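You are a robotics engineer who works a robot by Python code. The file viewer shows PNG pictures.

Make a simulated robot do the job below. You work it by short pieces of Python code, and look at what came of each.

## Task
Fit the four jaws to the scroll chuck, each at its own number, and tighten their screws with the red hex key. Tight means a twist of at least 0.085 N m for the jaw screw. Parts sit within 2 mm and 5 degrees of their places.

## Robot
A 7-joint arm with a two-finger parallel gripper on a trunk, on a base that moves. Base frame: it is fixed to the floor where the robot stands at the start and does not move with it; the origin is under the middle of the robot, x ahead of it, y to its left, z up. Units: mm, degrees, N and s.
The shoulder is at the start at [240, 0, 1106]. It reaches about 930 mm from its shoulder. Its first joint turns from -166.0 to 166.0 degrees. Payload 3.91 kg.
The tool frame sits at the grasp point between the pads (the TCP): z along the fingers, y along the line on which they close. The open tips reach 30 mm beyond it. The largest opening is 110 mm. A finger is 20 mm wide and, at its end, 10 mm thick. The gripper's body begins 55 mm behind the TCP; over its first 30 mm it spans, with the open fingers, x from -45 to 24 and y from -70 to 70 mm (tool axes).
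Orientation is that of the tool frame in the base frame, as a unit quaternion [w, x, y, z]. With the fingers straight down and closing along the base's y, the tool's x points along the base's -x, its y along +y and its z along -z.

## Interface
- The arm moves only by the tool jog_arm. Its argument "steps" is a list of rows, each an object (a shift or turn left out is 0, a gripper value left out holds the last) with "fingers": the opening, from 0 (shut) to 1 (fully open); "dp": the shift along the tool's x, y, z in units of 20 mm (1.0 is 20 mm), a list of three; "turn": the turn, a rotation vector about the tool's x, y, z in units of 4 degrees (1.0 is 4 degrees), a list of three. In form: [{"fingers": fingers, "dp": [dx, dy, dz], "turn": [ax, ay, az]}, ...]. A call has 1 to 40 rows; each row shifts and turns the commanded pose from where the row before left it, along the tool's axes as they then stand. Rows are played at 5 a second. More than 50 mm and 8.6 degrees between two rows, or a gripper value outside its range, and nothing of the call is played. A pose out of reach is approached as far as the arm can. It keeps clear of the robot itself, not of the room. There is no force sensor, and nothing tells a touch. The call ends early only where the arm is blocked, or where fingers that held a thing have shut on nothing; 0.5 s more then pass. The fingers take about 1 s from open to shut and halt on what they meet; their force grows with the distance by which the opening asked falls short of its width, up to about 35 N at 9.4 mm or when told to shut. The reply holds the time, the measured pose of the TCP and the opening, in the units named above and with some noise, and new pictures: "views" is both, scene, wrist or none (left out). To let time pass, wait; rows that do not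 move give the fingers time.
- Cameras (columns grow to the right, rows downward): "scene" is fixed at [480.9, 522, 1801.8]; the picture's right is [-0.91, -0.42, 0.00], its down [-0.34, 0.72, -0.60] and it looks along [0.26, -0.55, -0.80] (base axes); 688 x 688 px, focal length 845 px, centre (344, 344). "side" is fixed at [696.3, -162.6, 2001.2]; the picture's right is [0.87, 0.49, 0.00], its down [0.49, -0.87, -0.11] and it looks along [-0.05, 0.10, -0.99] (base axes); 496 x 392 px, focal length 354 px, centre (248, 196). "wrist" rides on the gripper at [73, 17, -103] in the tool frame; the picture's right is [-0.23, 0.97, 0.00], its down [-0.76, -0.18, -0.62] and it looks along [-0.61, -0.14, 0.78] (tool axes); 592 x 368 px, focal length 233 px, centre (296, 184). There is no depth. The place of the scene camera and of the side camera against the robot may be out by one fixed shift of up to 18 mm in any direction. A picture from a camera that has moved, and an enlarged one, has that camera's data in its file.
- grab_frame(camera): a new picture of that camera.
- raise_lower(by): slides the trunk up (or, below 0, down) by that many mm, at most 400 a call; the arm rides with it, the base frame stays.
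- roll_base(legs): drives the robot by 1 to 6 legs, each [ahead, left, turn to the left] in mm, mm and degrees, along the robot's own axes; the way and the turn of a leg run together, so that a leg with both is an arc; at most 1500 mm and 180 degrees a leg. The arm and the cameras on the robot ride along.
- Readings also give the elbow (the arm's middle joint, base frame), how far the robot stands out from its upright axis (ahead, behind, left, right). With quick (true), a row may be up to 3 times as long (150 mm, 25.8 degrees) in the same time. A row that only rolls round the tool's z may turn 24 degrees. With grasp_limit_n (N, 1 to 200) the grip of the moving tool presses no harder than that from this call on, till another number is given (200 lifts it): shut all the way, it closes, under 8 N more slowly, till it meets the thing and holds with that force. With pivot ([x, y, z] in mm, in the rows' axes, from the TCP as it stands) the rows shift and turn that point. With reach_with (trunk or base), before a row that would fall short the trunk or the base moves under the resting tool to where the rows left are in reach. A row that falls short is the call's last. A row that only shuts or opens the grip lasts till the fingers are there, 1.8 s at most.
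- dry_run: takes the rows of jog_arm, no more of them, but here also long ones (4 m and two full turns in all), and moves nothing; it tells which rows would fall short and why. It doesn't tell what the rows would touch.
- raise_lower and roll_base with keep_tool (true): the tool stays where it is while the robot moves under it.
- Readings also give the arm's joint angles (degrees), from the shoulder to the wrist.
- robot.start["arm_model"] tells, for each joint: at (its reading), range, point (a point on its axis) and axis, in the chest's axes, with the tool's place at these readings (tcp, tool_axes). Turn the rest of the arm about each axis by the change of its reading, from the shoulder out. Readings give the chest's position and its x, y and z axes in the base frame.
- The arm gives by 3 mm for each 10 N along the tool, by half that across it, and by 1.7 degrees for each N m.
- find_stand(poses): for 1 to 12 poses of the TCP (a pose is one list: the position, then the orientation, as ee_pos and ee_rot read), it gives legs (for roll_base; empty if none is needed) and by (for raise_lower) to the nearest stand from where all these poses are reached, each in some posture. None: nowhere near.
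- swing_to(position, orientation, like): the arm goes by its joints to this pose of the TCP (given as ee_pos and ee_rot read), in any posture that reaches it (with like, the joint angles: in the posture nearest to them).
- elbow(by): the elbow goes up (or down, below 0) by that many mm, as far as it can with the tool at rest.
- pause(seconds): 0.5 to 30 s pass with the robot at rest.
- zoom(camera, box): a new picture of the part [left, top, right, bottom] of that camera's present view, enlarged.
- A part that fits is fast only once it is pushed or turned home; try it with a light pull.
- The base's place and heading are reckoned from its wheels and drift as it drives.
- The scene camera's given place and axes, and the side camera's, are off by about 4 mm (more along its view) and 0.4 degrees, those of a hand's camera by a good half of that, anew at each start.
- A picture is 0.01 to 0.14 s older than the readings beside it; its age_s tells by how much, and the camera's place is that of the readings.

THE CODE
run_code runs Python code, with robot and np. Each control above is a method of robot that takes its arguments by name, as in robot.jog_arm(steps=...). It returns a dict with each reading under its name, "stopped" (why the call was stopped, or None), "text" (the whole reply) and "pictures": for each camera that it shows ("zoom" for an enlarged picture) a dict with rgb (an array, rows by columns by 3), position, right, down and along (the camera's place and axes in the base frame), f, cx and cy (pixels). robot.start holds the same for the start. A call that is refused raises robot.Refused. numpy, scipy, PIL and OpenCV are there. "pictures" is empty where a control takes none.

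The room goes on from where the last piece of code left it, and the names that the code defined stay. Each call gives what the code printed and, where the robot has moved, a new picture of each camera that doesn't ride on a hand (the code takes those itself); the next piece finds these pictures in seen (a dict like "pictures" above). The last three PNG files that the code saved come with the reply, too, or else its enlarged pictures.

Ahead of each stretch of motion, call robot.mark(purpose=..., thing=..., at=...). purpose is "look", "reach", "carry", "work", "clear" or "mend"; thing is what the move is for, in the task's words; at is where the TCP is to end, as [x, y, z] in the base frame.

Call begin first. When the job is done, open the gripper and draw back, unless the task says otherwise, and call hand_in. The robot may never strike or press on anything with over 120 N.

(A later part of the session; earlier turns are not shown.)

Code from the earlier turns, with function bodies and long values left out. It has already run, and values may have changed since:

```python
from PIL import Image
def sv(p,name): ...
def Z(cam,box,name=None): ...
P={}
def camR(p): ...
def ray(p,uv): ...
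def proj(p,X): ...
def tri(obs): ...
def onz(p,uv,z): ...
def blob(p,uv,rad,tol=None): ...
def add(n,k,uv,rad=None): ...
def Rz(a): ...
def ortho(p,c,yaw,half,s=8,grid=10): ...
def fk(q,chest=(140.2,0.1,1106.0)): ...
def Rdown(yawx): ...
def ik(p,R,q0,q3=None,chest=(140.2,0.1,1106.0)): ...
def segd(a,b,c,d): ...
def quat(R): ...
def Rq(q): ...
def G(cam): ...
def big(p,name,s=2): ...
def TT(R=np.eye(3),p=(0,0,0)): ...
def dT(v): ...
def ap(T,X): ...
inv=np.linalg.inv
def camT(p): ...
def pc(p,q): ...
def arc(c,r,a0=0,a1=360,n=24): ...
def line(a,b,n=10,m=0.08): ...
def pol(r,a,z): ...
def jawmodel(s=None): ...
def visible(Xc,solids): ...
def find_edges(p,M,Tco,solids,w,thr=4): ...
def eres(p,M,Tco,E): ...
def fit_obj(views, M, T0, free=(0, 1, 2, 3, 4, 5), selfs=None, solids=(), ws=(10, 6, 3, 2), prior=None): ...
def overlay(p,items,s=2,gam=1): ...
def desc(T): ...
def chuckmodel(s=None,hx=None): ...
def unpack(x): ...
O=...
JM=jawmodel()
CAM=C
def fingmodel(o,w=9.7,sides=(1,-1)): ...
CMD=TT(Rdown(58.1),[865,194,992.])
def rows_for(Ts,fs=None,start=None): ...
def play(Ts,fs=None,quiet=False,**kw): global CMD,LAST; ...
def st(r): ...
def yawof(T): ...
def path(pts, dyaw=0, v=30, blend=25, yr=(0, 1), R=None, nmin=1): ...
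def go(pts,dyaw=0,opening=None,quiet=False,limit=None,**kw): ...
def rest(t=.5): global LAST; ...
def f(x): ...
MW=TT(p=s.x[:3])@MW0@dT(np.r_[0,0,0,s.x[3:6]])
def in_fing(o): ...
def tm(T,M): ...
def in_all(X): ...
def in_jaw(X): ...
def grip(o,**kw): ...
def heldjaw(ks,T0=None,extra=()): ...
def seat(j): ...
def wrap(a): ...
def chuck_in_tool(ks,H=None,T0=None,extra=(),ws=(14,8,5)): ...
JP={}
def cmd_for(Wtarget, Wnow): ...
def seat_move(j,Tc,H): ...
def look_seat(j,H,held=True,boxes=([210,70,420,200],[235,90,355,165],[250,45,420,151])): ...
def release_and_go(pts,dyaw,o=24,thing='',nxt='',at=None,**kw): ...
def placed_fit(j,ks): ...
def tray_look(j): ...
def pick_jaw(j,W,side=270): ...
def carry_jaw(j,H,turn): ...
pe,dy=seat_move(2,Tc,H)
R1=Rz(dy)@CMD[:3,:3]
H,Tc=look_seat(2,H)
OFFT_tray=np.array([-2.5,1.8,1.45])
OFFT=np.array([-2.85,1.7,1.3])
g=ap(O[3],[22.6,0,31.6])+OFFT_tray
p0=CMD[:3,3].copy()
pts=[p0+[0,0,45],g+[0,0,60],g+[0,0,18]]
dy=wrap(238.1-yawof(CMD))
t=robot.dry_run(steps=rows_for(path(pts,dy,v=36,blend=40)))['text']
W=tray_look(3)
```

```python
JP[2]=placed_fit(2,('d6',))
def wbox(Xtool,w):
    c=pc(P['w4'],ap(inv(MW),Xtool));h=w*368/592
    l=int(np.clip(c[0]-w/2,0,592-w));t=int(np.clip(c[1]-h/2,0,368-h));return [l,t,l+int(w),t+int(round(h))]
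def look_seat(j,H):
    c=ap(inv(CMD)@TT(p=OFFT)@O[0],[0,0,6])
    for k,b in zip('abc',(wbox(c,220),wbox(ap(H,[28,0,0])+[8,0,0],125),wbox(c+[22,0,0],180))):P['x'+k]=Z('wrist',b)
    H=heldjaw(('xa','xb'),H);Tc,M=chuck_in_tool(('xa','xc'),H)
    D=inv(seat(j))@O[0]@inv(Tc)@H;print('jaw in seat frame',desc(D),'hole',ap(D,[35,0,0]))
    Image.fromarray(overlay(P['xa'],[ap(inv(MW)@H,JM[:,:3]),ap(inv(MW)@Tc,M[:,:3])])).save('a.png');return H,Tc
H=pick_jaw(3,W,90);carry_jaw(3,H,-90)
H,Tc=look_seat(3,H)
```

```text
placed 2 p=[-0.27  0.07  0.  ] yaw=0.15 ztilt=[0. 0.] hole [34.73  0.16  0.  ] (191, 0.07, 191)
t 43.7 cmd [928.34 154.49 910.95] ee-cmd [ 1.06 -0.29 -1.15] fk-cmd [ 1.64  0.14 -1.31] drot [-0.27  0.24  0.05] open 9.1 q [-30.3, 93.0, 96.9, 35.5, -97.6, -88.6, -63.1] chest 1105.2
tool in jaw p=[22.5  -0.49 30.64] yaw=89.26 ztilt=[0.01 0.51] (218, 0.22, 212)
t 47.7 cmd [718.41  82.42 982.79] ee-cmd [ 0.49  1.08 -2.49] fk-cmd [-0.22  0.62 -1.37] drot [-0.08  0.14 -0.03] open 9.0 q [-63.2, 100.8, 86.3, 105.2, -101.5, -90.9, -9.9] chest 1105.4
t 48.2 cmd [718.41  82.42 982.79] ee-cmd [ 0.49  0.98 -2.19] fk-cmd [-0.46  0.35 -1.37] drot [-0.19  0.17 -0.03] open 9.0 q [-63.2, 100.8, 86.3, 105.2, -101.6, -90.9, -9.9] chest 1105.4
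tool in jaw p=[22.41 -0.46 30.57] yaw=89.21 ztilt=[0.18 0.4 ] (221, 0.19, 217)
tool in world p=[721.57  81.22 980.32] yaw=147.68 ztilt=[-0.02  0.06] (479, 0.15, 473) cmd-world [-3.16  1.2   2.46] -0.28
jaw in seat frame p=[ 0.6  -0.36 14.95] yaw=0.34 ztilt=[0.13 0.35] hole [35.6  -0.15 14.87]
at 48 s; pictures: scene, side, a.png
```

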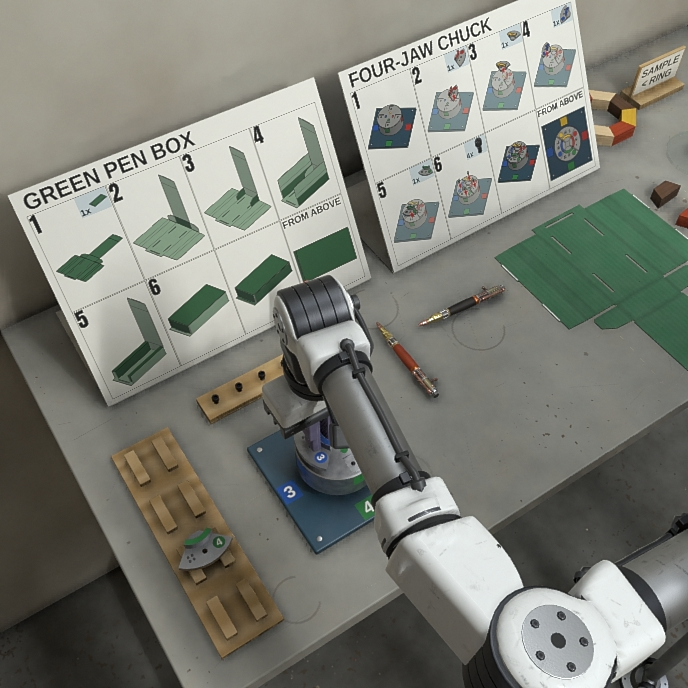

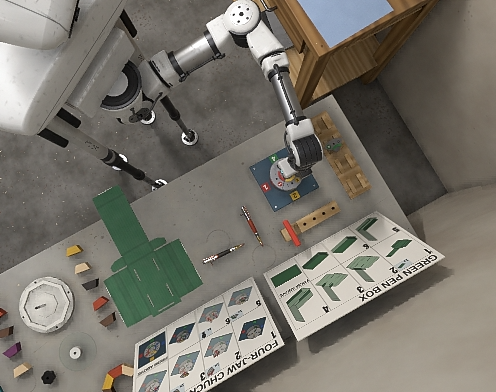

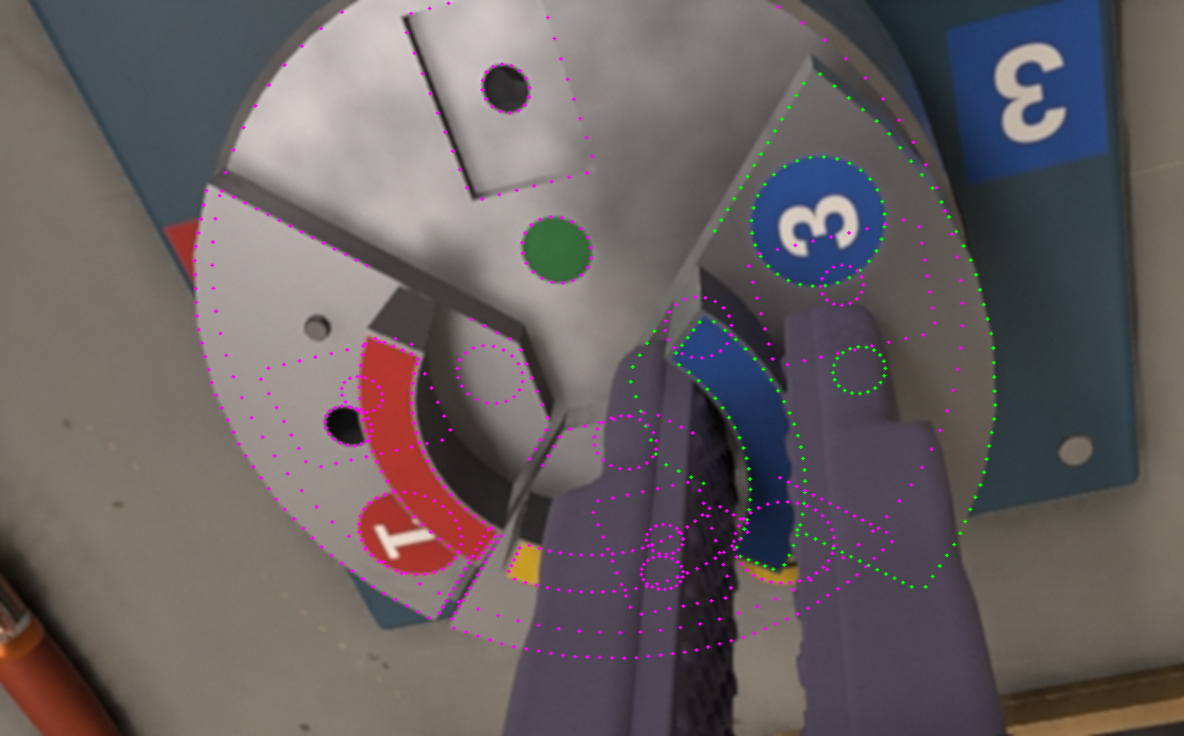

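```python
def lower_jaw(j,H,Tc):
    pe,dy=seat_move(j,Tc,H);now=CMD[:3,3]-(O[0]@inv(Tc))[:3,3];pe=pe+.6*(OFFT-now)
    go([pe+[0,0,11],pe+[0,0,4.8]],dy*.6,v=4,blend=2);H,Tc=look_seat(j,H)
    pe,dy=seat_move(j,Tc,H);d=pe-CMD[:3,3];print('trim',d,dy)
    assert np.linalg.norm(d[:2])<1.3
    R1=Rz(dy)@CMD[:3,:3];h=-d[2]
    play([TT(R1,pe+[0,0,z]) for z in (h-.5,h*.72,h*.5,h*.22,-.3)]);return look_seat(j,H)
H,Tc=lower_jaw(3,H,Tc)
```

```text
t 49.4 cmd [718.05  82.36 972.01] ee-cmd [ 0.65 -1.06 -2.01] fk-cmd [-0.58  0.47 -1.21] drot [ 0.    0.   -0.08] open 9.0 q [-63.3, 99.9, 87.1, 105.8, -100.3, -90.2, -9.9] chest 1105.4
tool in jaw p=[22.46 -0.37 30.72] yaw=89.16 ztilt=[0.07 0.33] (218, 0.18, 215)
tool in world p=[721.11  81.05 969.78] yaw=147.38 ztilt=[0.22 0.09] (436, 0.12, 430) cmd-world [-3.06  1.32  2.23] -0.18
jaw in seat frame p=[ 0.31 -0.11  4.17] yaw=0.09 ztilt=[-0.13  0.46] hole [35.31 -0.06  4.24]
trim [-0.29 -0.2  -4.24] -0.08647695054892779
t 50.6 cmd [717.76  82.16 967.47] ee-cmd [0.94 1.14 0.53] fk-cmd [-0.71  0.76  0.26] drot [ 0.11 -0.03  0.  ] open 9.0 q [-63.4, 99.6, 87.3, 106.0, -100.0, -90.0, -10.1] chest 1105.4
tool in jaw p=[22.47 -0.35 30.74] yaw=89.14 ztilt=[0.04 0.31] (219, 0.18, 213)
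tool in world p=[720.59  80.65 966.59] yaw=147.36 ztilt=[0.21 0.1 ] (435, 0.13, 423) cmd-world [-2.83  1.52  0.88] -0.25
jaw in seat frame p=[-0.3   0.12  0.94] yaw=0.09 ztilt=[-0.16  0.44] hole [34.7   0.17  1.03]
at 51 s; pictures: scene, side, a.png
```

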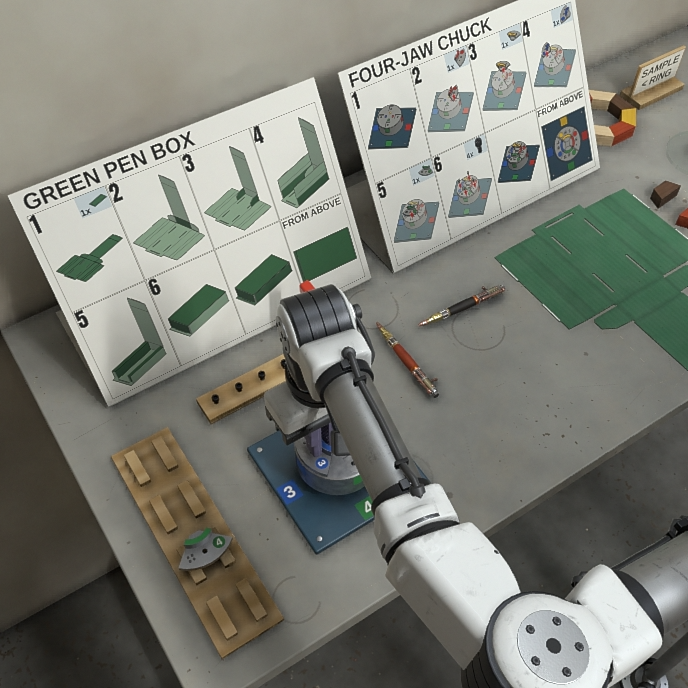

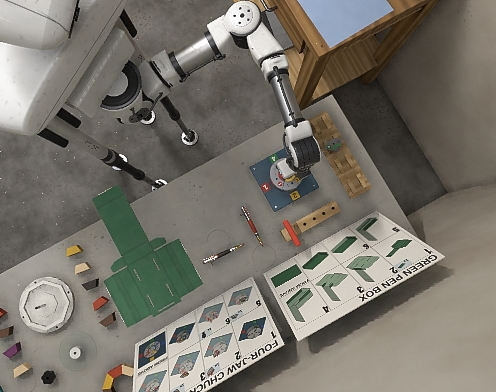

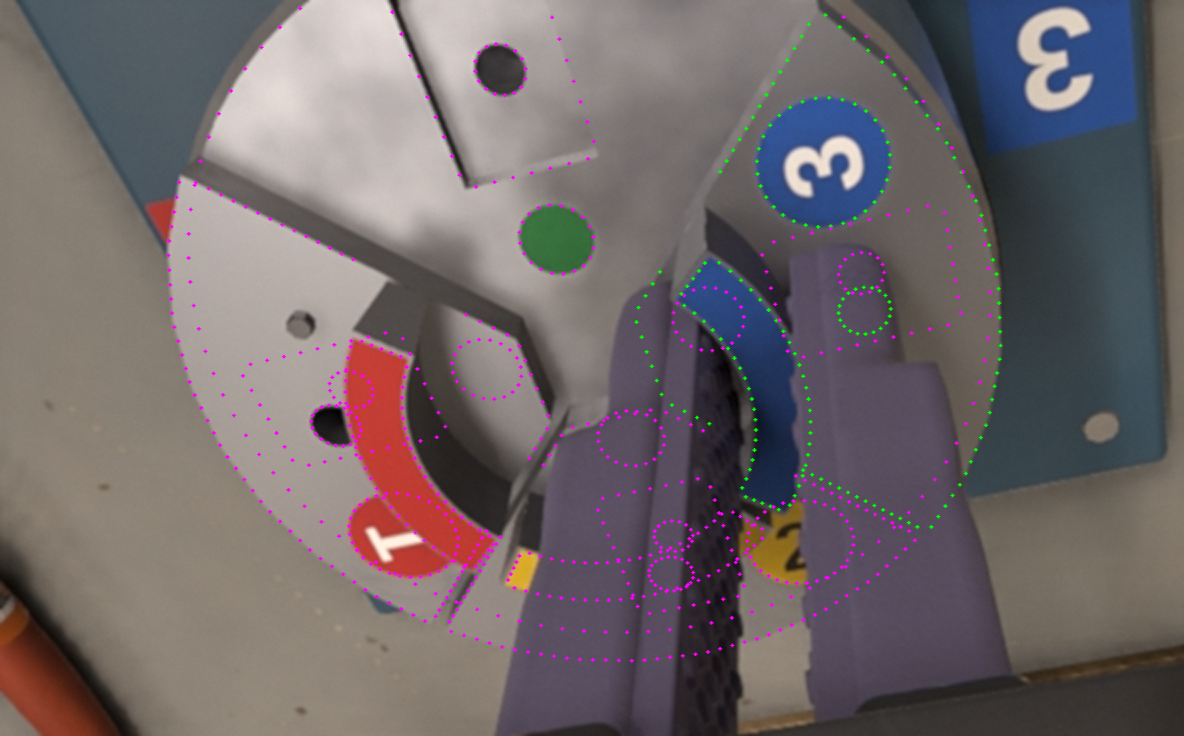

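```python
pe,dy=seat_move(3,Tc,H);robot.mark(purpose='work',thing='jaw 3',at=list(pe))
go([pe+[0,0,-1.8]],v=2);H,Tc=look_seat(3,H)
```

```text
t 51.2 cmd [717.99  82.35 964.64] ee-cmd [ 0.31 -0.15  0.96] fk-cmd [-1.05  0.23  1.91] drot [ 0.08 -0.14  0.  ] open 9.0 q [-63.4, 99.5, 87.4, 106.1, -99.8, -89.9, -10.0] chest 1105.5
tool in jaw p=[22.49 -0.32 30.72] yaw=89.16 ztilt=[0.01 0.18] (218, 0.17, 213)
tool in world p=[720.59  80.82 965.65] yaw=147.34 ztilt=[0.27 0.06] (414, 0.12, 406) cmd-world [-2.6   1.53 -1.02] -0.23
jaw in seat frame p=[-0.16  0.23  0.02] yaw=0.05 ztilt=[-0.19  0.38] hole [34.84  0.26  0.13]
at 51 s; pictures: scene, side, a.png
```

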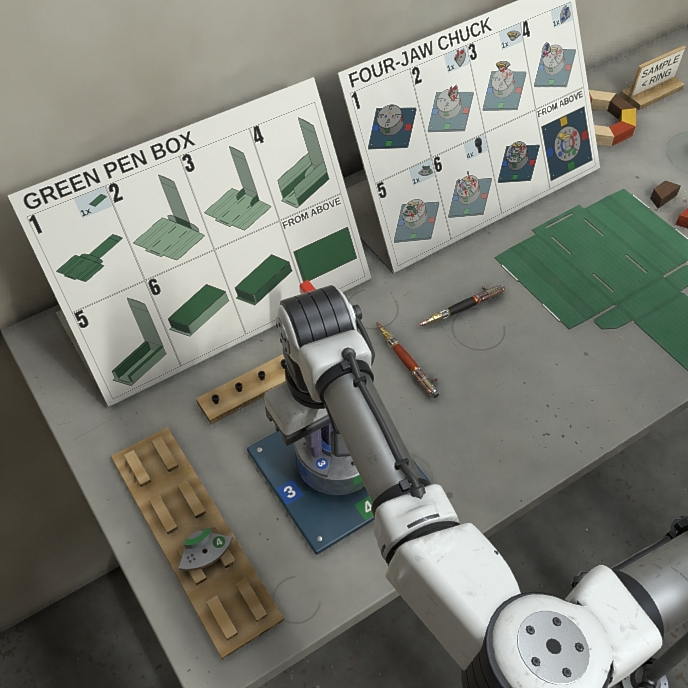

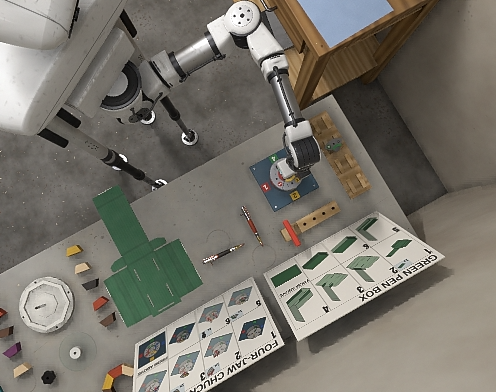

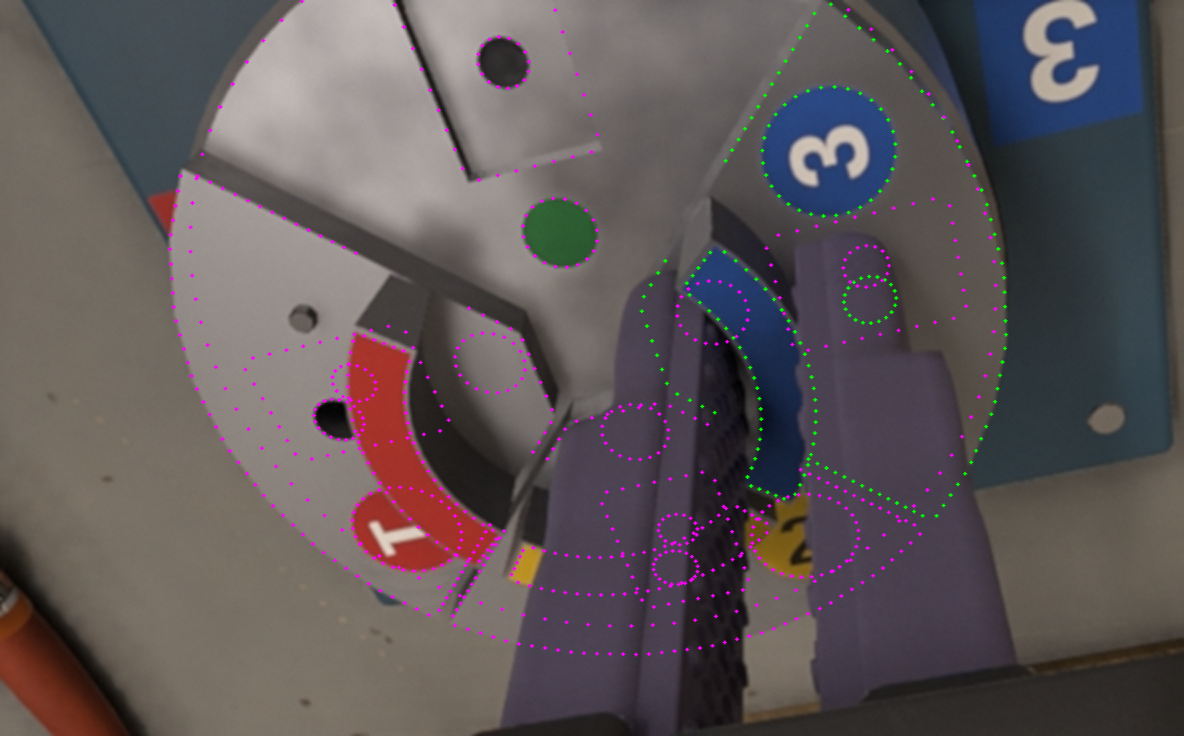

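```python
g=ap(O[4],[22.6,0,32.0])+OFFT_tray;p0=CMD[:3,3].copy()
pts=[p0+[0,0,48],g+[0,0,72],g+[0,0,18]];dy=wrap(238.1-yawof(CMD))
release_and_go(pts,dy,24,'jaw 3','jaw 4',g,v=34,blend=35,yr=(.13,.92))
P['s6']=Z('scene',[280,385,395,500]);P['d6']=Z('side',[246,141,328,207])
JP[3]=placed_fit(3,('d6',));PLACED=[1,2,3];sv(P['s6'],'b.png')
W=tray_look(4);assert np.linalg.norm((CMD[:3,3]-W[:3,3])-OFFT_tray)<2
W[2,3]-=.5
H=pick_jaw(4,W,90);carry_jaw(4,H,0)
H,Tc=look_seat(4,H)
```

```text
t 56.0 cmd [805.8  230.27 930.21] ee-cmd [ 0.5  -0.77 -0.61] fk-cmd [ 0.19  0.18 -0.45] drot [-0.07  0.36 -0.3 ] open 23.7 q [-59.4, 99.0, 97.3, 75.4, -100.6, -85.5, -72.7] chest 1105.9
placed 3 p=[-0.32  0.23  0.  ] yaw=0.03 ztilt=[0. 0.] hole [34.68  0.25  0.  ] (191, 0.08, 189)
tool in jaw p=[21.36 -0.24 50.09] yaw=89.72 ztilt=[0.03 0.25] (301, 0.15, 296) cmd-world [-3.68  2.25  1.36]
t 57.7 cmd [804.62 230.72 912.22] ee-cmd [ 0.18 -1.62 -1.42] fk-cmd [-0.58  0.98 -0.55] drot [-0.11  0.2   0.21] open 8.8 q [-59.8, 97.4, 97.9, 76.0, -99.2, -84.3, -73.5] chest 1105.9
tool in jaw p=[22.44  0.08 31.53] yaw=90.63 ztilt=[0.13 0.4 ] (212, 0.17, 205)
t 60.8 cmd [687.01  75.34 983.67] ee-cmd [-0.51 -1.34 -0.87] fk-cmd [-1.9  -0.2  -1.14] drot [0.1  0.06 0.05] open 8.7 q [-66.9, 105.0, 87.6, 112.3, -104.8, -86.6, -104.0] chest 1105.8
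t 61.3 cmd [687.01  75.34 983.67] ee-cmd [-0.61 -1.54 -1.17] fk-cmd [-1.54  0.05 -1.14] drot [0.1  0.06 0.05] open 8.7 q [-66.9, 105.0, 87.6, 112.3, -104.7, -86.6, -104.1] chest 1105.8
tool in jaw p=[22.47  0.11 31.49] yaw=90.66 ztilt=[0.12 0.25] (192, 0.11, 188)
tool in world p=[688.9   72.71 981.71] yaw=238.98 ztilt=[0.11 0.47] (687, 0.26, 615) cmd-world [-1.89  2.63  1.95] -0.21
jaw in seat frame p=[ 0.3   0.82 15.37] yaw=0.18 ztilt=[-0.03  0.7 ] hole [35.3   0.93 15.39]
at 61 s; pictures: scene, side, b.png, a.png
```

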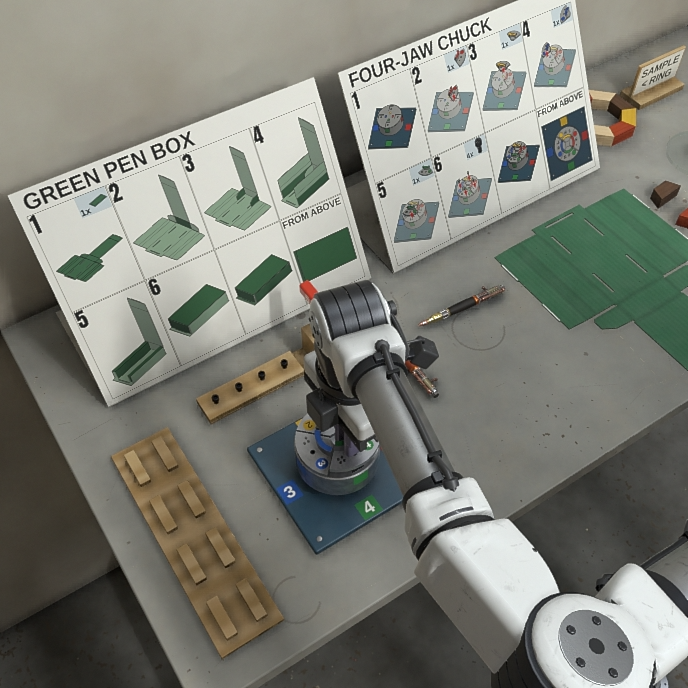

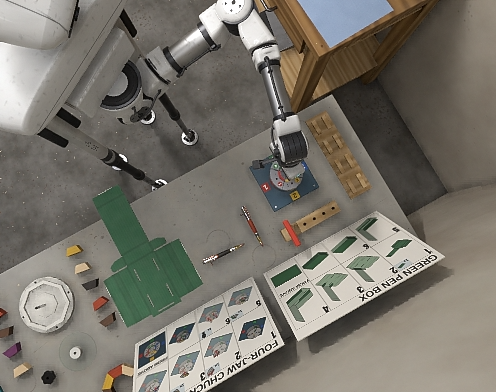

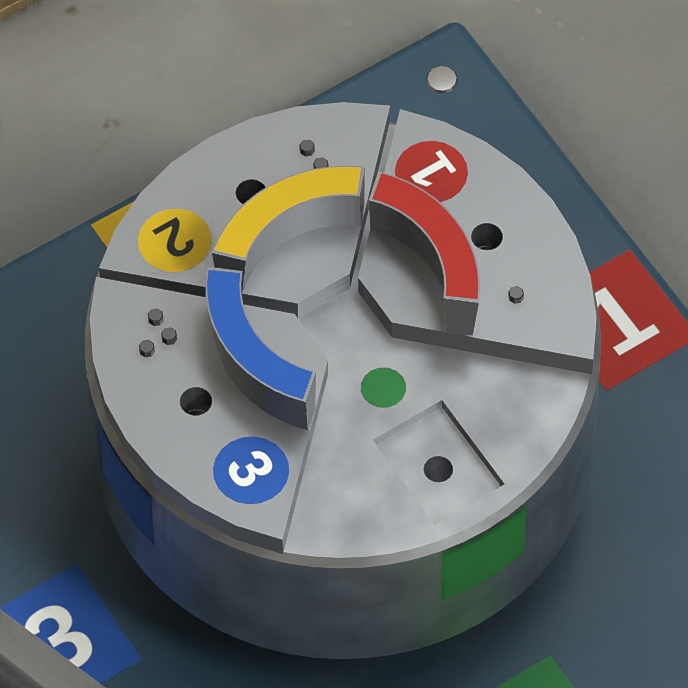

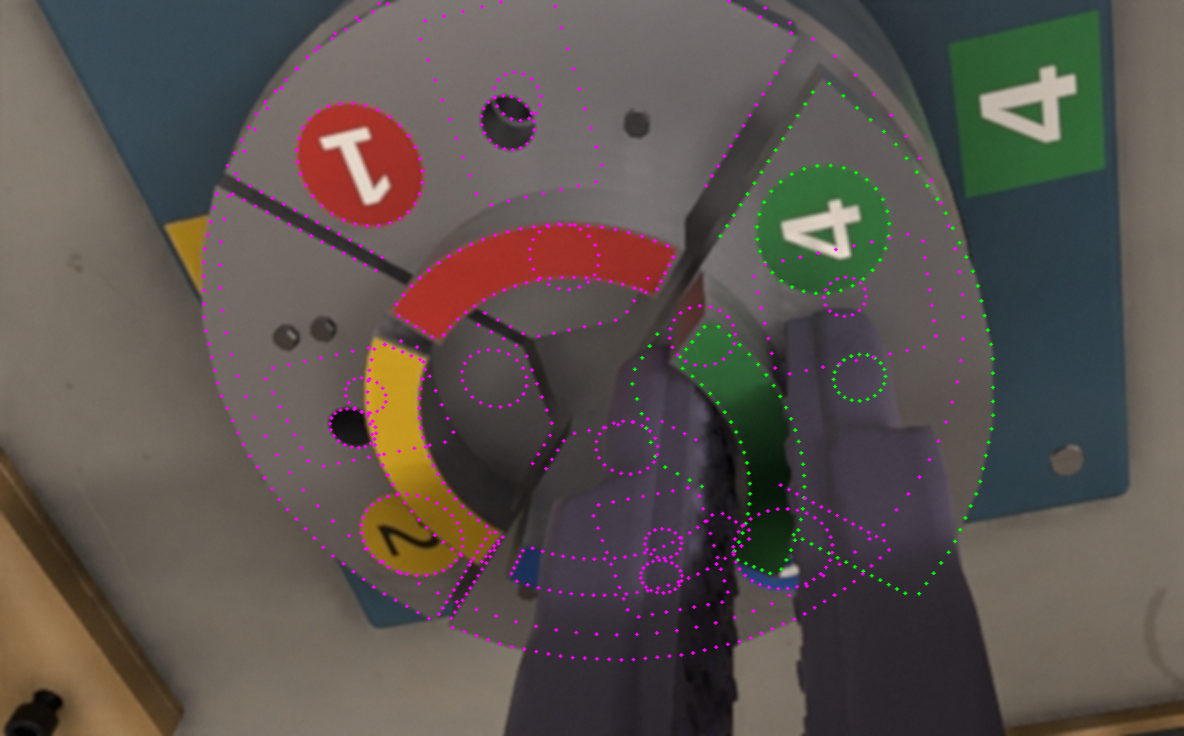

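```python
for j in (1,2,3): JP[j]=placed_fit(j,('s6','d6'))
H,Tc=look_seat(4,H)
H,Tc=lower_jaw(4,H,Tc)
```

```text
placed 1 p=[-0.3  -0.03 -0.02] yaw=0.02 ztilt=[0. 0.] hole [34.7  -0.02 -0.02] (366, 0.09, 365)
placed 2 p=[-0.23 -0.5  -0.03] yaw=0.49 ztilt=[0. 0.] hole [34.77 -0.2  -0.03] (371, 0.09, 367)
placed 3 p=[-0.31  0.26 -0.02] yaw=359.94 ztilt=[0. 0.] hole [34.69  0.23 -0.02] (379, 0.08, 376)
tool in jaw p=[22.48  0.12 31.5 ] yaw=90.66 ztilt=[0.11 0.23] (190, 0.11, 186)
tool in world p=[689.08  72.83 981.59] yaw=238.86 ztilt=[-0.03  0.29] (685, 0.14, 671) cmd-world [-2.07  2.51  2.08] -0.09
jaw in seat frame p=[ 0.23  0.79 15.23] yaw=0.06 ztilt=[-0.06  0.46] hole [35.23  0.83 15.27]
t 62.3 cmd [687.14  75.37 972.73] ee-cmd [ 0.66 -2.07 -1.33] fk-cmd [-0.67 -0.18 -0.8 ] drot [0.1  0.06 0.09] open 8.7 q [-66.7, 104.1, 88.6, 112.5, -103.5, -85.9, -104.2] chest 1105.8
tool in jaw p=[22.46  0.1  31.48] yaw=90.65 ztilt=[0.15 0.22] (194, 0.13, 186)
tool in world p=[690.23  73.13 971.19] yaw=238.86 ztilt=[0.04 0.32] (655, 0.15, 636) cmd-world [-3.09  2.23  1.54] -0.13
jaw in seat frame p=[-0.61 -0.09  4.88] yaw=0.08 ztilt=[0.02 0.51] hole [34.39 -0.04  4.87]
trim [-0.59  0.21 -4.87] -0.07975814204519338
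t 63.5 cmd [686.55  75.58 967.56] ee-cmd [-1.35  0.32  0.84] fk-cmd [-0.74  0.01 -0.21] drot [-0.06  0.1   0.17] open 8.7 q [-66.8, 103.7, 89.0, 112.7, -103.1, -85.6, -104.3] chest 1105.8
tool in jaw p=[22.52  0.15 31.52] yaw=90.66 ztilt=[-0.01  0.14] (190, 0.12, 181)
tool in world p=[689.45  73.49 966.48] yaw=238.85 ztilt=[0.   0.24] (622, 0.15, 604) cmd-world [-2.91  2.09  1.08] -0.19
jaw in seat frame p=[0.26 0.06 0.06] yaw=0.05 ztilt=[-0.13  0.35] hole [35.26  0.09  0.14]
at 64 s; pictures: scene, side, a.png
```

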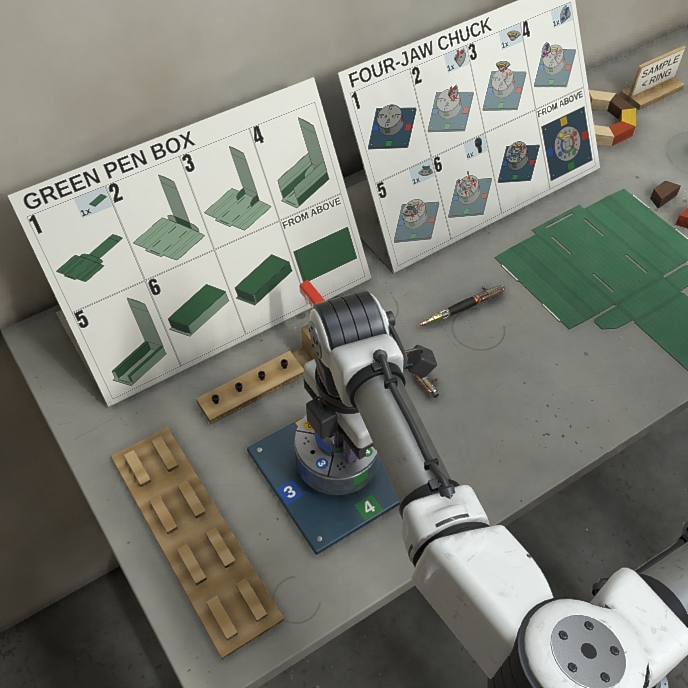

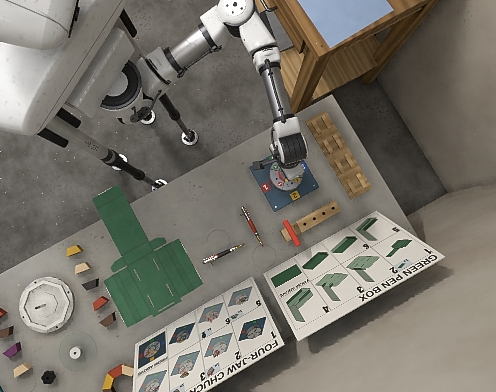

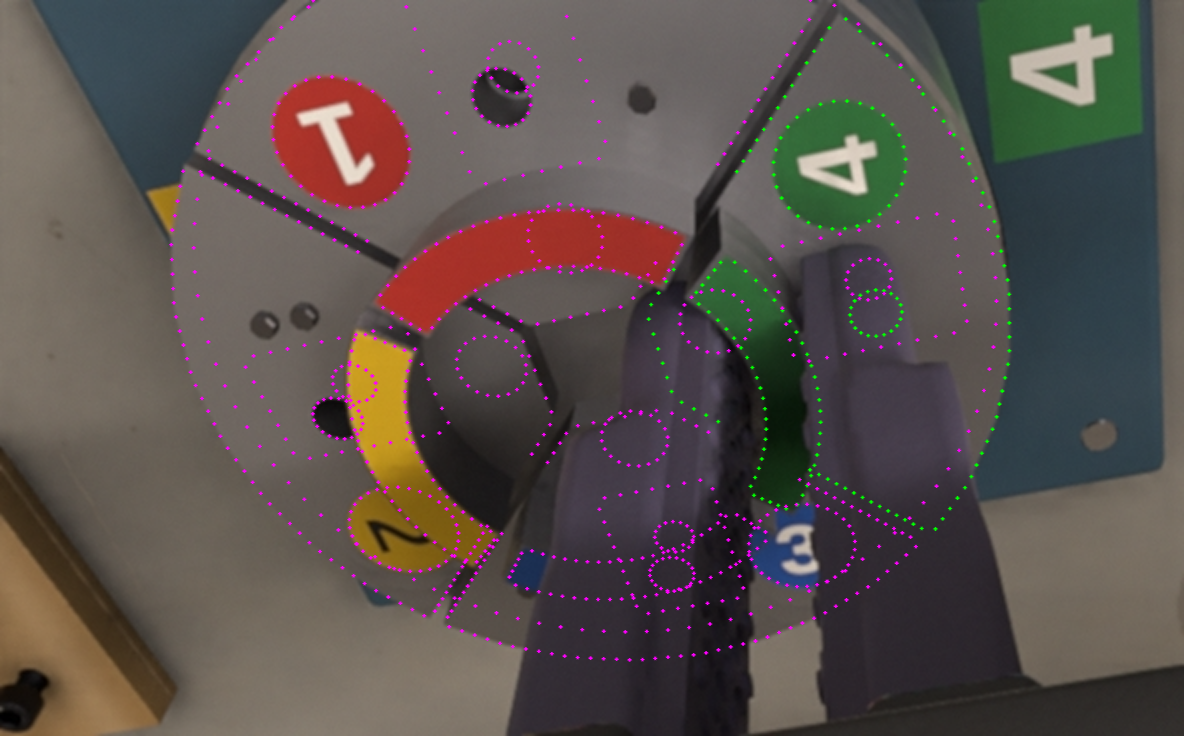

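```python
JP[4]=seat(4)@TT(p=[.26,.08,0])
def cal(k):
    p=dict(P[k]);C=CAM[k[0]];p['position']=C[:3,3];p['right'],p['down'],p['along']=C[:3,:3].T;return p
SC=[]
for n,a,b in [('s0',(551.5,191),(224,205.5)),('s1',(417,260.5),(281,173.5)),('s2',(279.5,331),(338,141.5)),('s3',(139,403.5),(394.5,109.5)),('blk',(24,412),(442,125)),('blk2',(106,543),(404,61))]:
    X,e=tri([(cal('s_scr'),a),(cal('d_key'),b)]);print(n,X,e);SC.append(X)
for n,a,b in [('key far top',(237,62),(185,335)),('key near top',(428,305),(104,185)),('block far-left',(217,333),(180,274)),('block near-right',(457,374),(78,246))]:
    print(n,*tri([(cal('s_key'),a),(cal('d_key'),b)]))
def crop(p,c,h,s,gam=.5,items=()):
    x,y=int(c[0]-h),int(c[1]-h);im=np.pad(p['rgb'],((200,200),(200,200),(0,0)))[y+200:y+200+2*h,x+200:x+200+2*h]
    q=dict(p);q['rgb']=im;q['cx']=p['cx']-x;q['cy']=p['cy']-y;return overlay(q,items,s,gam)
Image.fromarray(np.hstack([crop(P['s_scr'],c,40,5) for c in((551,203),(417,272),(280,343),(140,415))])).save('a.png')
P['xs']=Z('wrist',[100,170,199,231]);Image.fromarray(overlay(P['xs'],[],2,.6)).save('b.png')
```

```text
s0 [838.35 -42.04 882.4 ] [0.15484615325248502, 0.1548461532523833]
s1 [856.78 -12.47 882.17] [0.11009181008877879, 0.11009181008881334]
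s2 [875.24  17.17 882.17] [0.07145118837285182, 0.07145118837296748]
s3 [893.64  46.85 882.  ] [0.05955285135562258, 0.05955285135563224]
blk [921.23  53.78 870.3 ] [0.4466537591031031, 0.44665375910344113]
blk2 [887.87  74.73 869.03] [0.31708738798892244, 0.3170873879888955]
key far top [ 840.76 -115.36  968.42] [0.07871535501458946, 0.0787153550147365]
key near top [772.32 -70.69 970.38] [0.44163092184119, 0.4416309218411366]
block far-left [832.74 -86.42 908.96] [0.771318157574571, 0.7713181575749167]
block near-right [779.63 -99.5  907.98] [0.11048529084380285, 0.11048529084384864]
at 64 s; pictures: a.png, b.png
```

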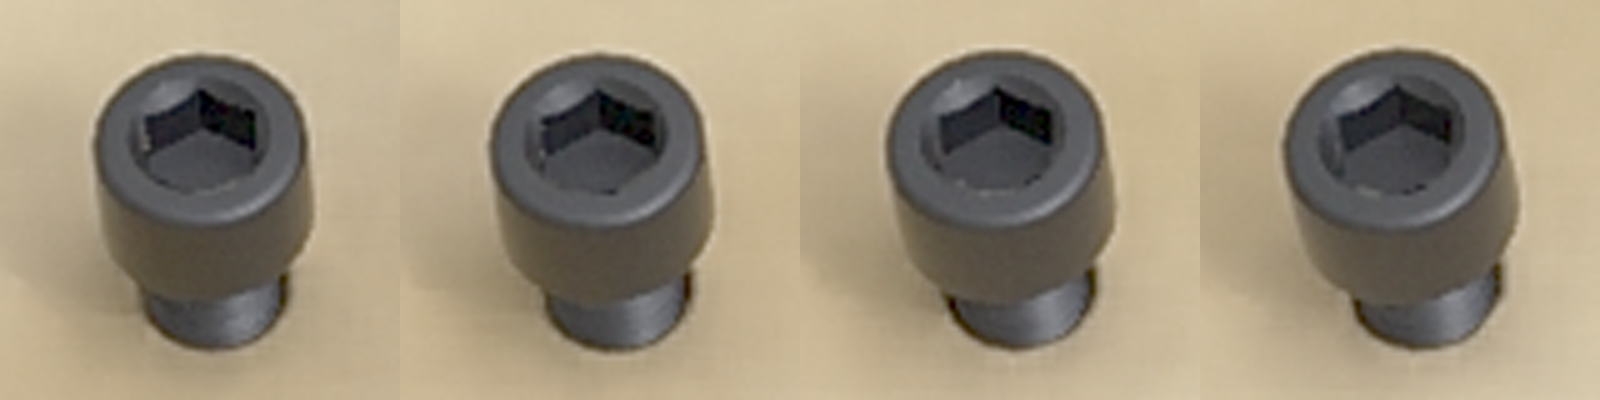

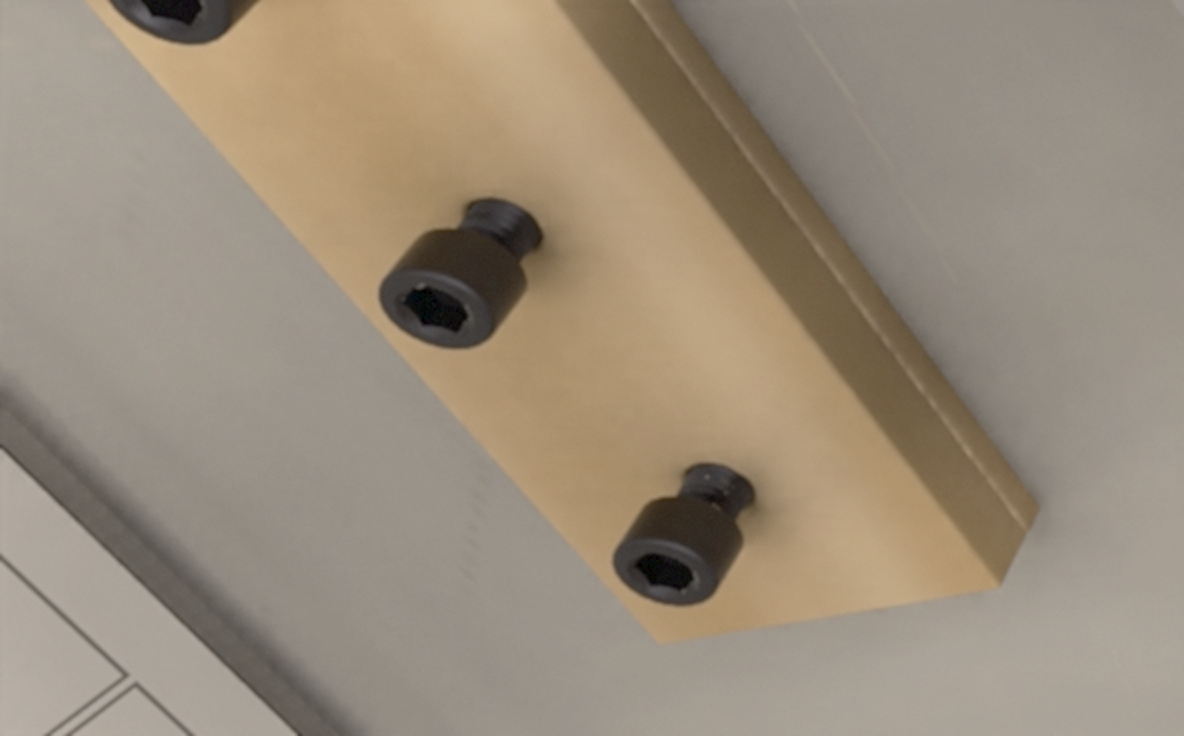

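```python
robot.mark(purpose='work',thing='jaw 4',at=list(CMD[:3,3]))
go([CMD[:3,3]+[0,0,-1.8]],v=2)
SCW=[np.r_[s[:2],882.2] for s in SC[:4]]
def screw_grip_pose(i,yaw,sx): return SCW[i]-Rdown(yaw)@[sx,0,24.0]
g=screw_grip_pose(3,238.1,-4)+OFFT;p0=CMD[:3,3].copy()
pts=[p0+[0,0,45],g+[0,0,100],g+[0,0,16]];dy=wrap(238.1-yawof(CMD))
print([T[:3,3].round() for T in path(pts,dy,v=34,blend=55)])
release_and_go(pts,dy,24,'jaw 4','jaw screw 1',g,v=34,blend=55,yr=(.13,.92))
P['s6']=Z('scene',[280,385,395,500]);P['d6']=Z('side',[246,141,328,207])
P['ya']=Z('wrist',[150,20,450,206]);P['yb']=Z('wrist',[250,105,349,166])
Image.fromarray(np.hstack([overlay(P['ya'],[],1,.7),overlay(P['yb'],[],1,.6)])).save('a.png');sv(P['s6'],'b.png')
```

```text
t 64.0 cmd [686.55  75.58 965.76] ee-cmd [-1.35  0.32  2.64] fk-cmd [-0.93  0.52  1.59] drot [-0.06  0.1   0.17] open 8.7 q [-66.8, 103.7, 89.0, 112.7, -103.0, -85.7, -104.3] chest 1105.8
[array([687.,  76., 979.]), array([690.,  75., 998.]), array([ 713.,   72., 1008.]), array([ 741.,   67., 1010.]), array([ 772.,   63., 1009.]), array([ 804.,   58., 1009.]), array([ 837.,   53., 1008.]), array([ 867.,   48., 1002.]), array([886.,  46., 982.]), array([889.,  45., 957.]), array([889.,  45., 937.]), array([889.,  45., 924.])]
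t 67.7 cmd [888.68  45.15 923.5 ] ee-cmd [-0.48  1.05 -2.3 ] fk-cmd [-1.02  1.4  -0.72] drot [-0.21  0.14  0.15] open 23.9 q [-35.2, 96.6, 97.1, 62.8, -99.3, -86.9, -85.3] chest 1105.5
at 68 s; pictures: scene, side, a.png, b.png
```

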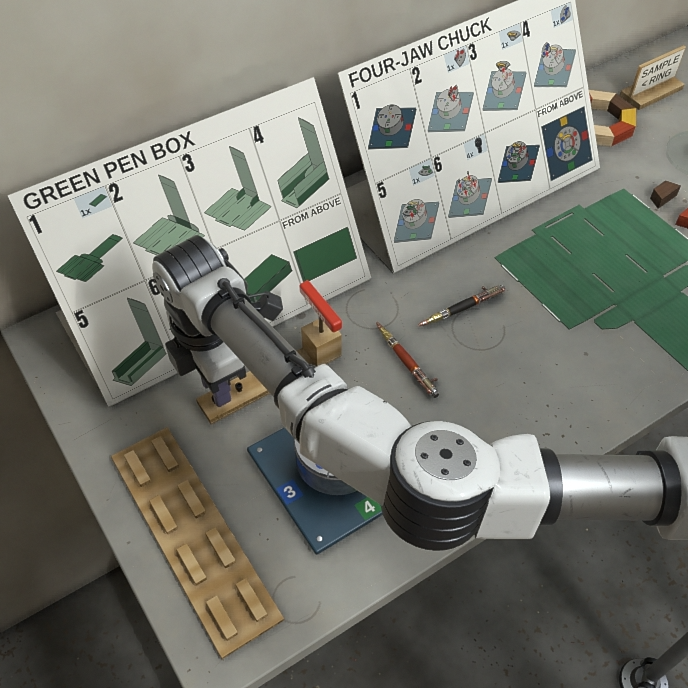

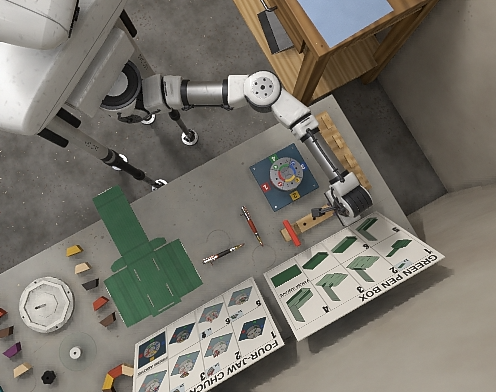

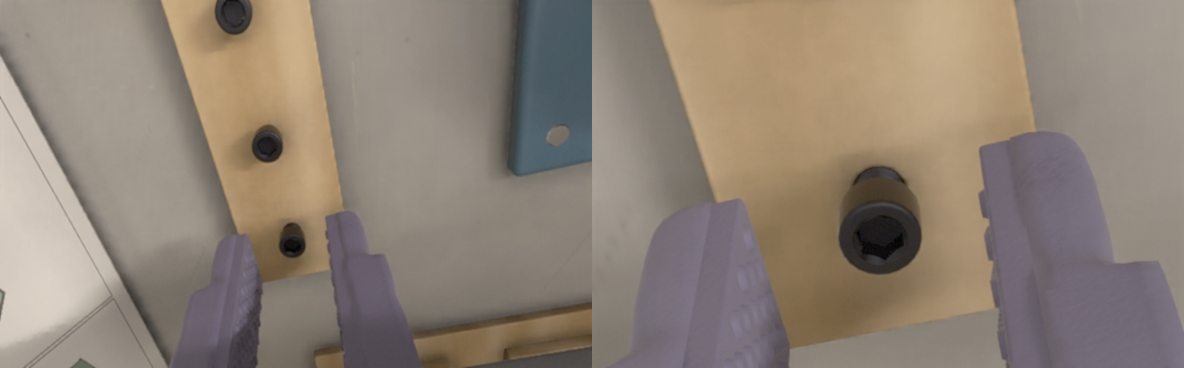

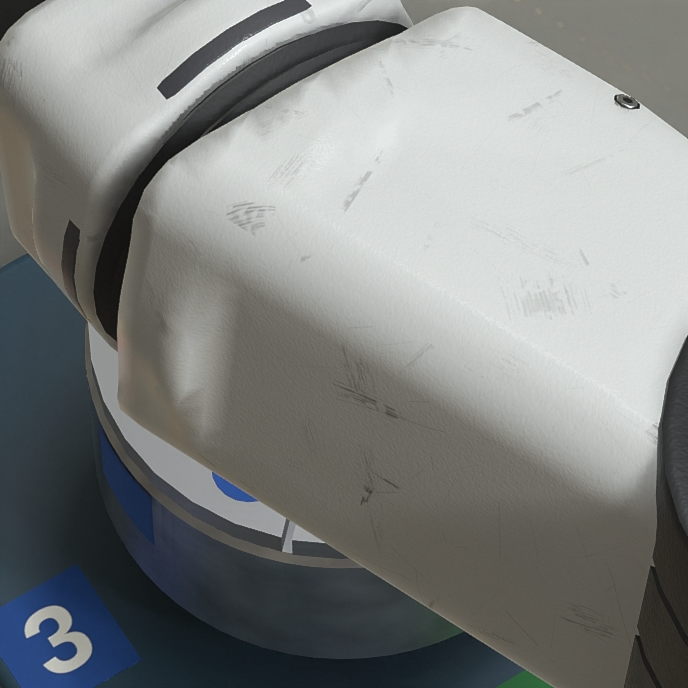

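```python
PLACED=[1,2,3,4]
for j in PLACED: JP[j]=placed_fit(j,('d6',))
SS=dict(R=5.,h=7.,f=.7,fb=.4,r=2.9,L=21.)
def hull_sil(prof,c,n=60,fill=True):
    # silhouette of a convex body of revolution (profile r,z) seen from c (object frame)
    a=np.radians(np.arange(0,360,2.));Pn=np.vstack([np.c_[r*np.cos(a),r*np.sin(a),z+0*a] for r,z in prof]);m=Pn.mean(0)
    v=m-c;v/=np.linalg.norm(v);e1=np.cross(v,[.3,.5,.01]);e1/=np.linalg.norm(e1);e2=np.cross(v,e1)
    D=Pn-c;uv=np.c_[D@e1,D@e2]/(D@v)[:,None]
    from scipy.spatial import ConvexHull
    ix=ConvexHull(uv).vertices;ix=np.roll(ix,-np.argmax(uv[ix,0]));ix=np.r_[ix,ix[0]];s=np.r_[0,np.cumsum(np.linalg.norm(np.diff(uv[ix],axis=0),axis=1))]
    t=(np.arange(n)+.5)/n*s[-1];g=lambda t:np.stack([np.interp(t%s[-1],s,Pn[ix,k]) for k in range(3)],1)
    X=g(t);Tn=g(t+s[-1]/300)-g(t-s[-1]/300);Tn/=np.linalg.norm(Tn,axis=1)[:,None]
    return np.c_[X,Tn,np.zeros(n)]
def headprof(s=None):
    s=s or SS;b=np.radians(np.linspace(0,90,6))
    return [(s['R']-s['f']+s['f']*np.cos(t),-s['f']+s['f']*np.sin(t)) for t in b]+[(s['R']-s['fb']+s['fb']*np.cos(t),-s['h']+s['fb']-s['fb']*np.sin(t)) for t in b]
W0=TT(p=-OFFT)@CMD
for i in (1,2): P[f'y{i}']=Z('wrist',wbox(ap(inv(W0),SCW[i]),99))
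P['y3']=P['yb']
cen={}
for i in (1,2,3):
    p=P[f'y{i}'];T=inv(W0)@TT(p=SCW[i]);M=hull_sil(headprof(),(inv(T)@MW)[:3,3])
    T,e=fit_obj([(p,MW)],M,T,(0,1),ws=(22,12,6,3));T,e=fit_obj([(p,MW)],M,T,(0,1,2),ws=(4,3,2));print(i,T[:3,3],e);cen[i]=(T,M)
Image.fromarray(np.hstack([crop(P[f'y{i}'],pc(P[f'y{i}'],ap(inv(MW)@cen[i][0],[0,0,-3])),75,3,.5,[ap(inv(MW)@cen[i][0],cen[i][1][:,:3])]) for i in(1,2,3)])).save('a.png')
ims=[]
for i in range(4):
    T=TT(p=SCW[i]);M=hull_sil(headprof(),(inv(T)@CAM['s'])[:3,3]);T,e=fit_obj([(P['s_scr'],CAM['s'])],M,T,(0,1),ws=(3,2));print(i,T[:3,3],e)
    ims.append(crop(P['s_scr'],pc(P['s_scr'],ap(inv(CAM['s'])@T,[0,0,-5])),38,5,.5,[ap(inv(CAM['s'])@T,M[:,:3])]))
Image.fromarray(np.hstack(ims)).save('b.png')
```

```text
placed 1 p=[-0.35  0.09  0.  ] yaw=359.85 ztilt=[0. 0.] hole [34.65  0.    0.  ] (191, 0.07, 182)
placed 2 p=[-0.23 -0.51  0.  ] yaw=0.58 ztilt=[0. 0.] hole [34.77 -0.15  0.  ] (191, 0.07, 181)
placed 3 p=[-0.25 -0.42  0.  ] yaw=0.18 ztilt=[0. 0.] hole [34.75 -0.31  0.  ] (191, 0.07, 189)
placed 4 p=[-0.32  0.16  0.  ] yaw=359.80 ztilt=[0. 0.] hole [34.68  0.04  0.  ] (191, 0.07, 191)
1 [66.02 -0.87 43.53] (61, 0.14, 58)
2 [29.84 -1.1  44.2 ] (62, 0.11, 54)
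3 [-6.85 -1.38 45.14] (61, 0.09, 60)
0 [838.39 -42.22 882.2 ] (54, 0.66, 39)
1 [856.89 -12.53 882.2 ] (56, 0.6, 40)
2 [875.36  17.16 882.2 ] (53, 0.57, 35)
3 [893.79  46.83 882.2 ] (55, 0.62, 40)
at 68 s; pictures: a.png, b.png
```

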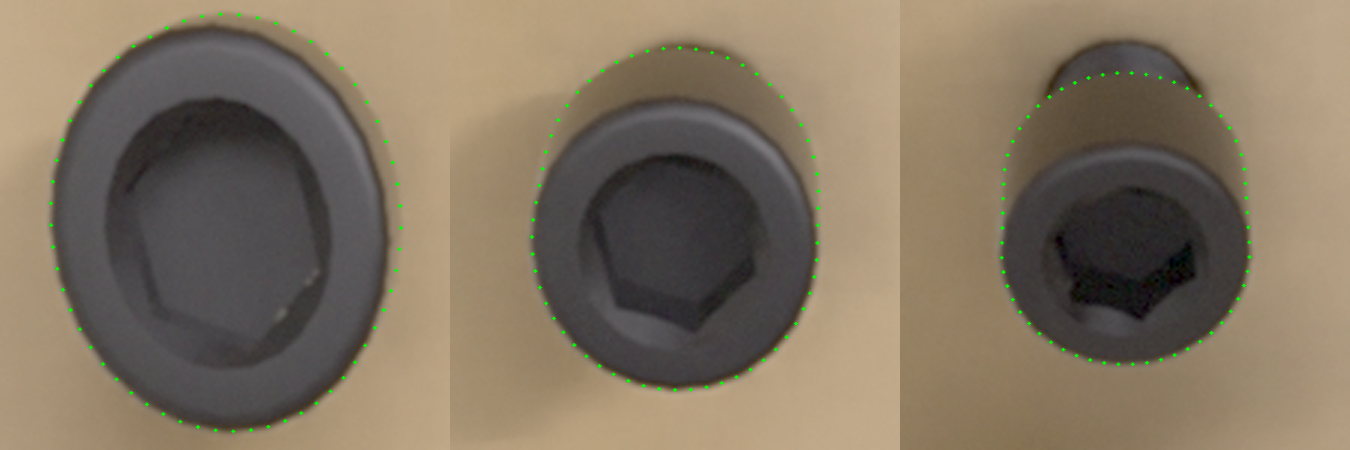

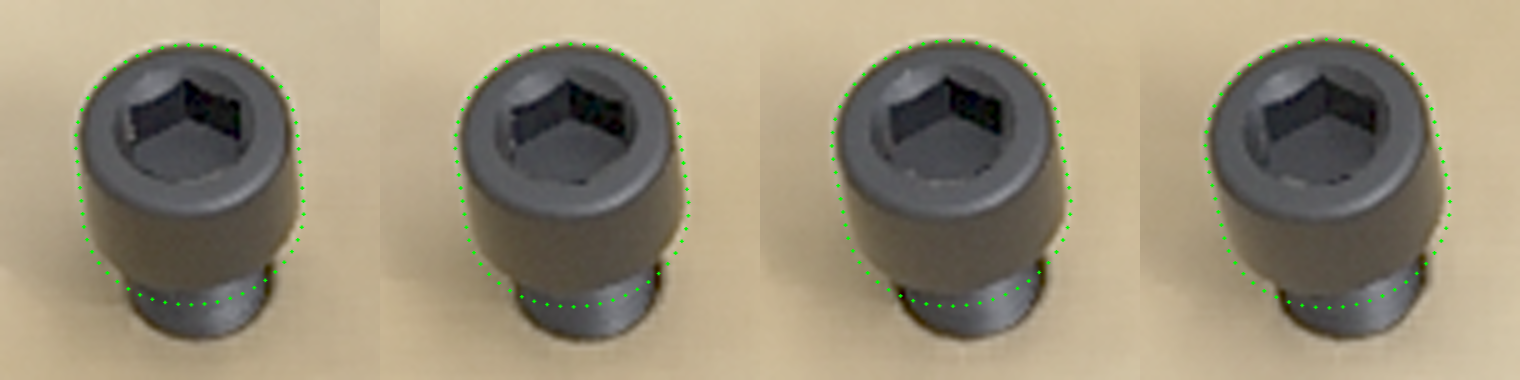

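```python
for Rr,hh,ff in ((4.8,6.7,.7),(4.8,6.5,.7),(4.8,6.0,.5),(4.75,6.5,.6),(4.8,6.5,.5),(4.8,6.5,.9)):
    SS.update(R=Rr,h=hh,f=ff);out=[]
    for i in (1,2,3):
        p=P[f'y{i}'];T=cen[i][0].copy();T[:3,3]=MW[:3,3]+(T[:3,3]-MW[:3,3])*Rr/5;M=hull_sil(headprof(),(inv(T)@MW)[:3,3])
        T,e=fit_obj([(p,MW)],M,T,(0,1,2),ws=(4,3,2));out.append((T[:3,3],e[1]))
    o2=[]
    for i in range(4):
        T=TT(p=SCW[i]);M=hull_sil(headprof(),(inv(T)@CAM['s'])[:3,3]);T,e=fit_obj([(P['s_scr'],CAM['s'])],M,T,(0,1),ws=(3,2));o2.append(e[1])
    print(Rr,hh,ff,out,o2,T[:3,3])
print(ap(inv(W0),SCW[3]))
```

```text
4.8 6.7 0.7 [(array([66.34, -0.19, 37.57]), 0.12), (array([31.66, -0.4 , 38.11]), 0.11), (array([-3.5 , -0.66, 38.96]), 0.08)] [0.12, 0.08, 0.09, 0.09] [893.97  46.64 882.2 ]
4.8 6.5 0.7 [(array([66.35, -0.17, 37.44]), 0.11), (array([31.75, -0.36, 37.85]), 0.15), (array([-3.08, -0.58, 38.25]), 0.13)] [0.13, 0.11, 0.16, 0.15] [893.94  46.67 882.2 ]
4.8 6.0 0.5 [(array([66.36, -0.14, 37.43]), 0.11), (array([31.98, -0.28, 37.33]), 0.22), (array([-2.33, -0.42, 37.15]), 0.32)] [0.23, 0.22, 0.29, 0.25] [893.84  46.77 882.2 ]
4.75 6.5 0.6 [(array([66.42, -0.02, 36.17]), 0.11), (array([32.11, -0.22, 36.66]), 0.11), (array([-2.57, -0.47, 37.35]), 0.11)] [0.28, 0.27, 0.29, 0.29] [893.93  46.68 882.2 ]
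4.8 6.5 0.5 [(array([66.34, -0.19, 37.77]), 0.12), (array([31.64, -0.4 , 38.33]), 0.11), (array([-3.44, -0.65, 39.02]), 0.11)] [0.09, 0.07, 0.09, 0.09] [893.89  46.72 882.2 ]
4.8 6.5 0.9 [(array([66.36, -0.15, 37.1 ]), 0.11), (array([31.86, -0.32, 37.34]), 0.18), (array([-2.72, -0.5 , 37.49]), 0.2)] [0.21, 0.19, 0.23, 0.22] [893.98  46.61 882.2 ]
[-4. -0. 40.]
at 68 s; pictures: none, as the robot has not moved
```

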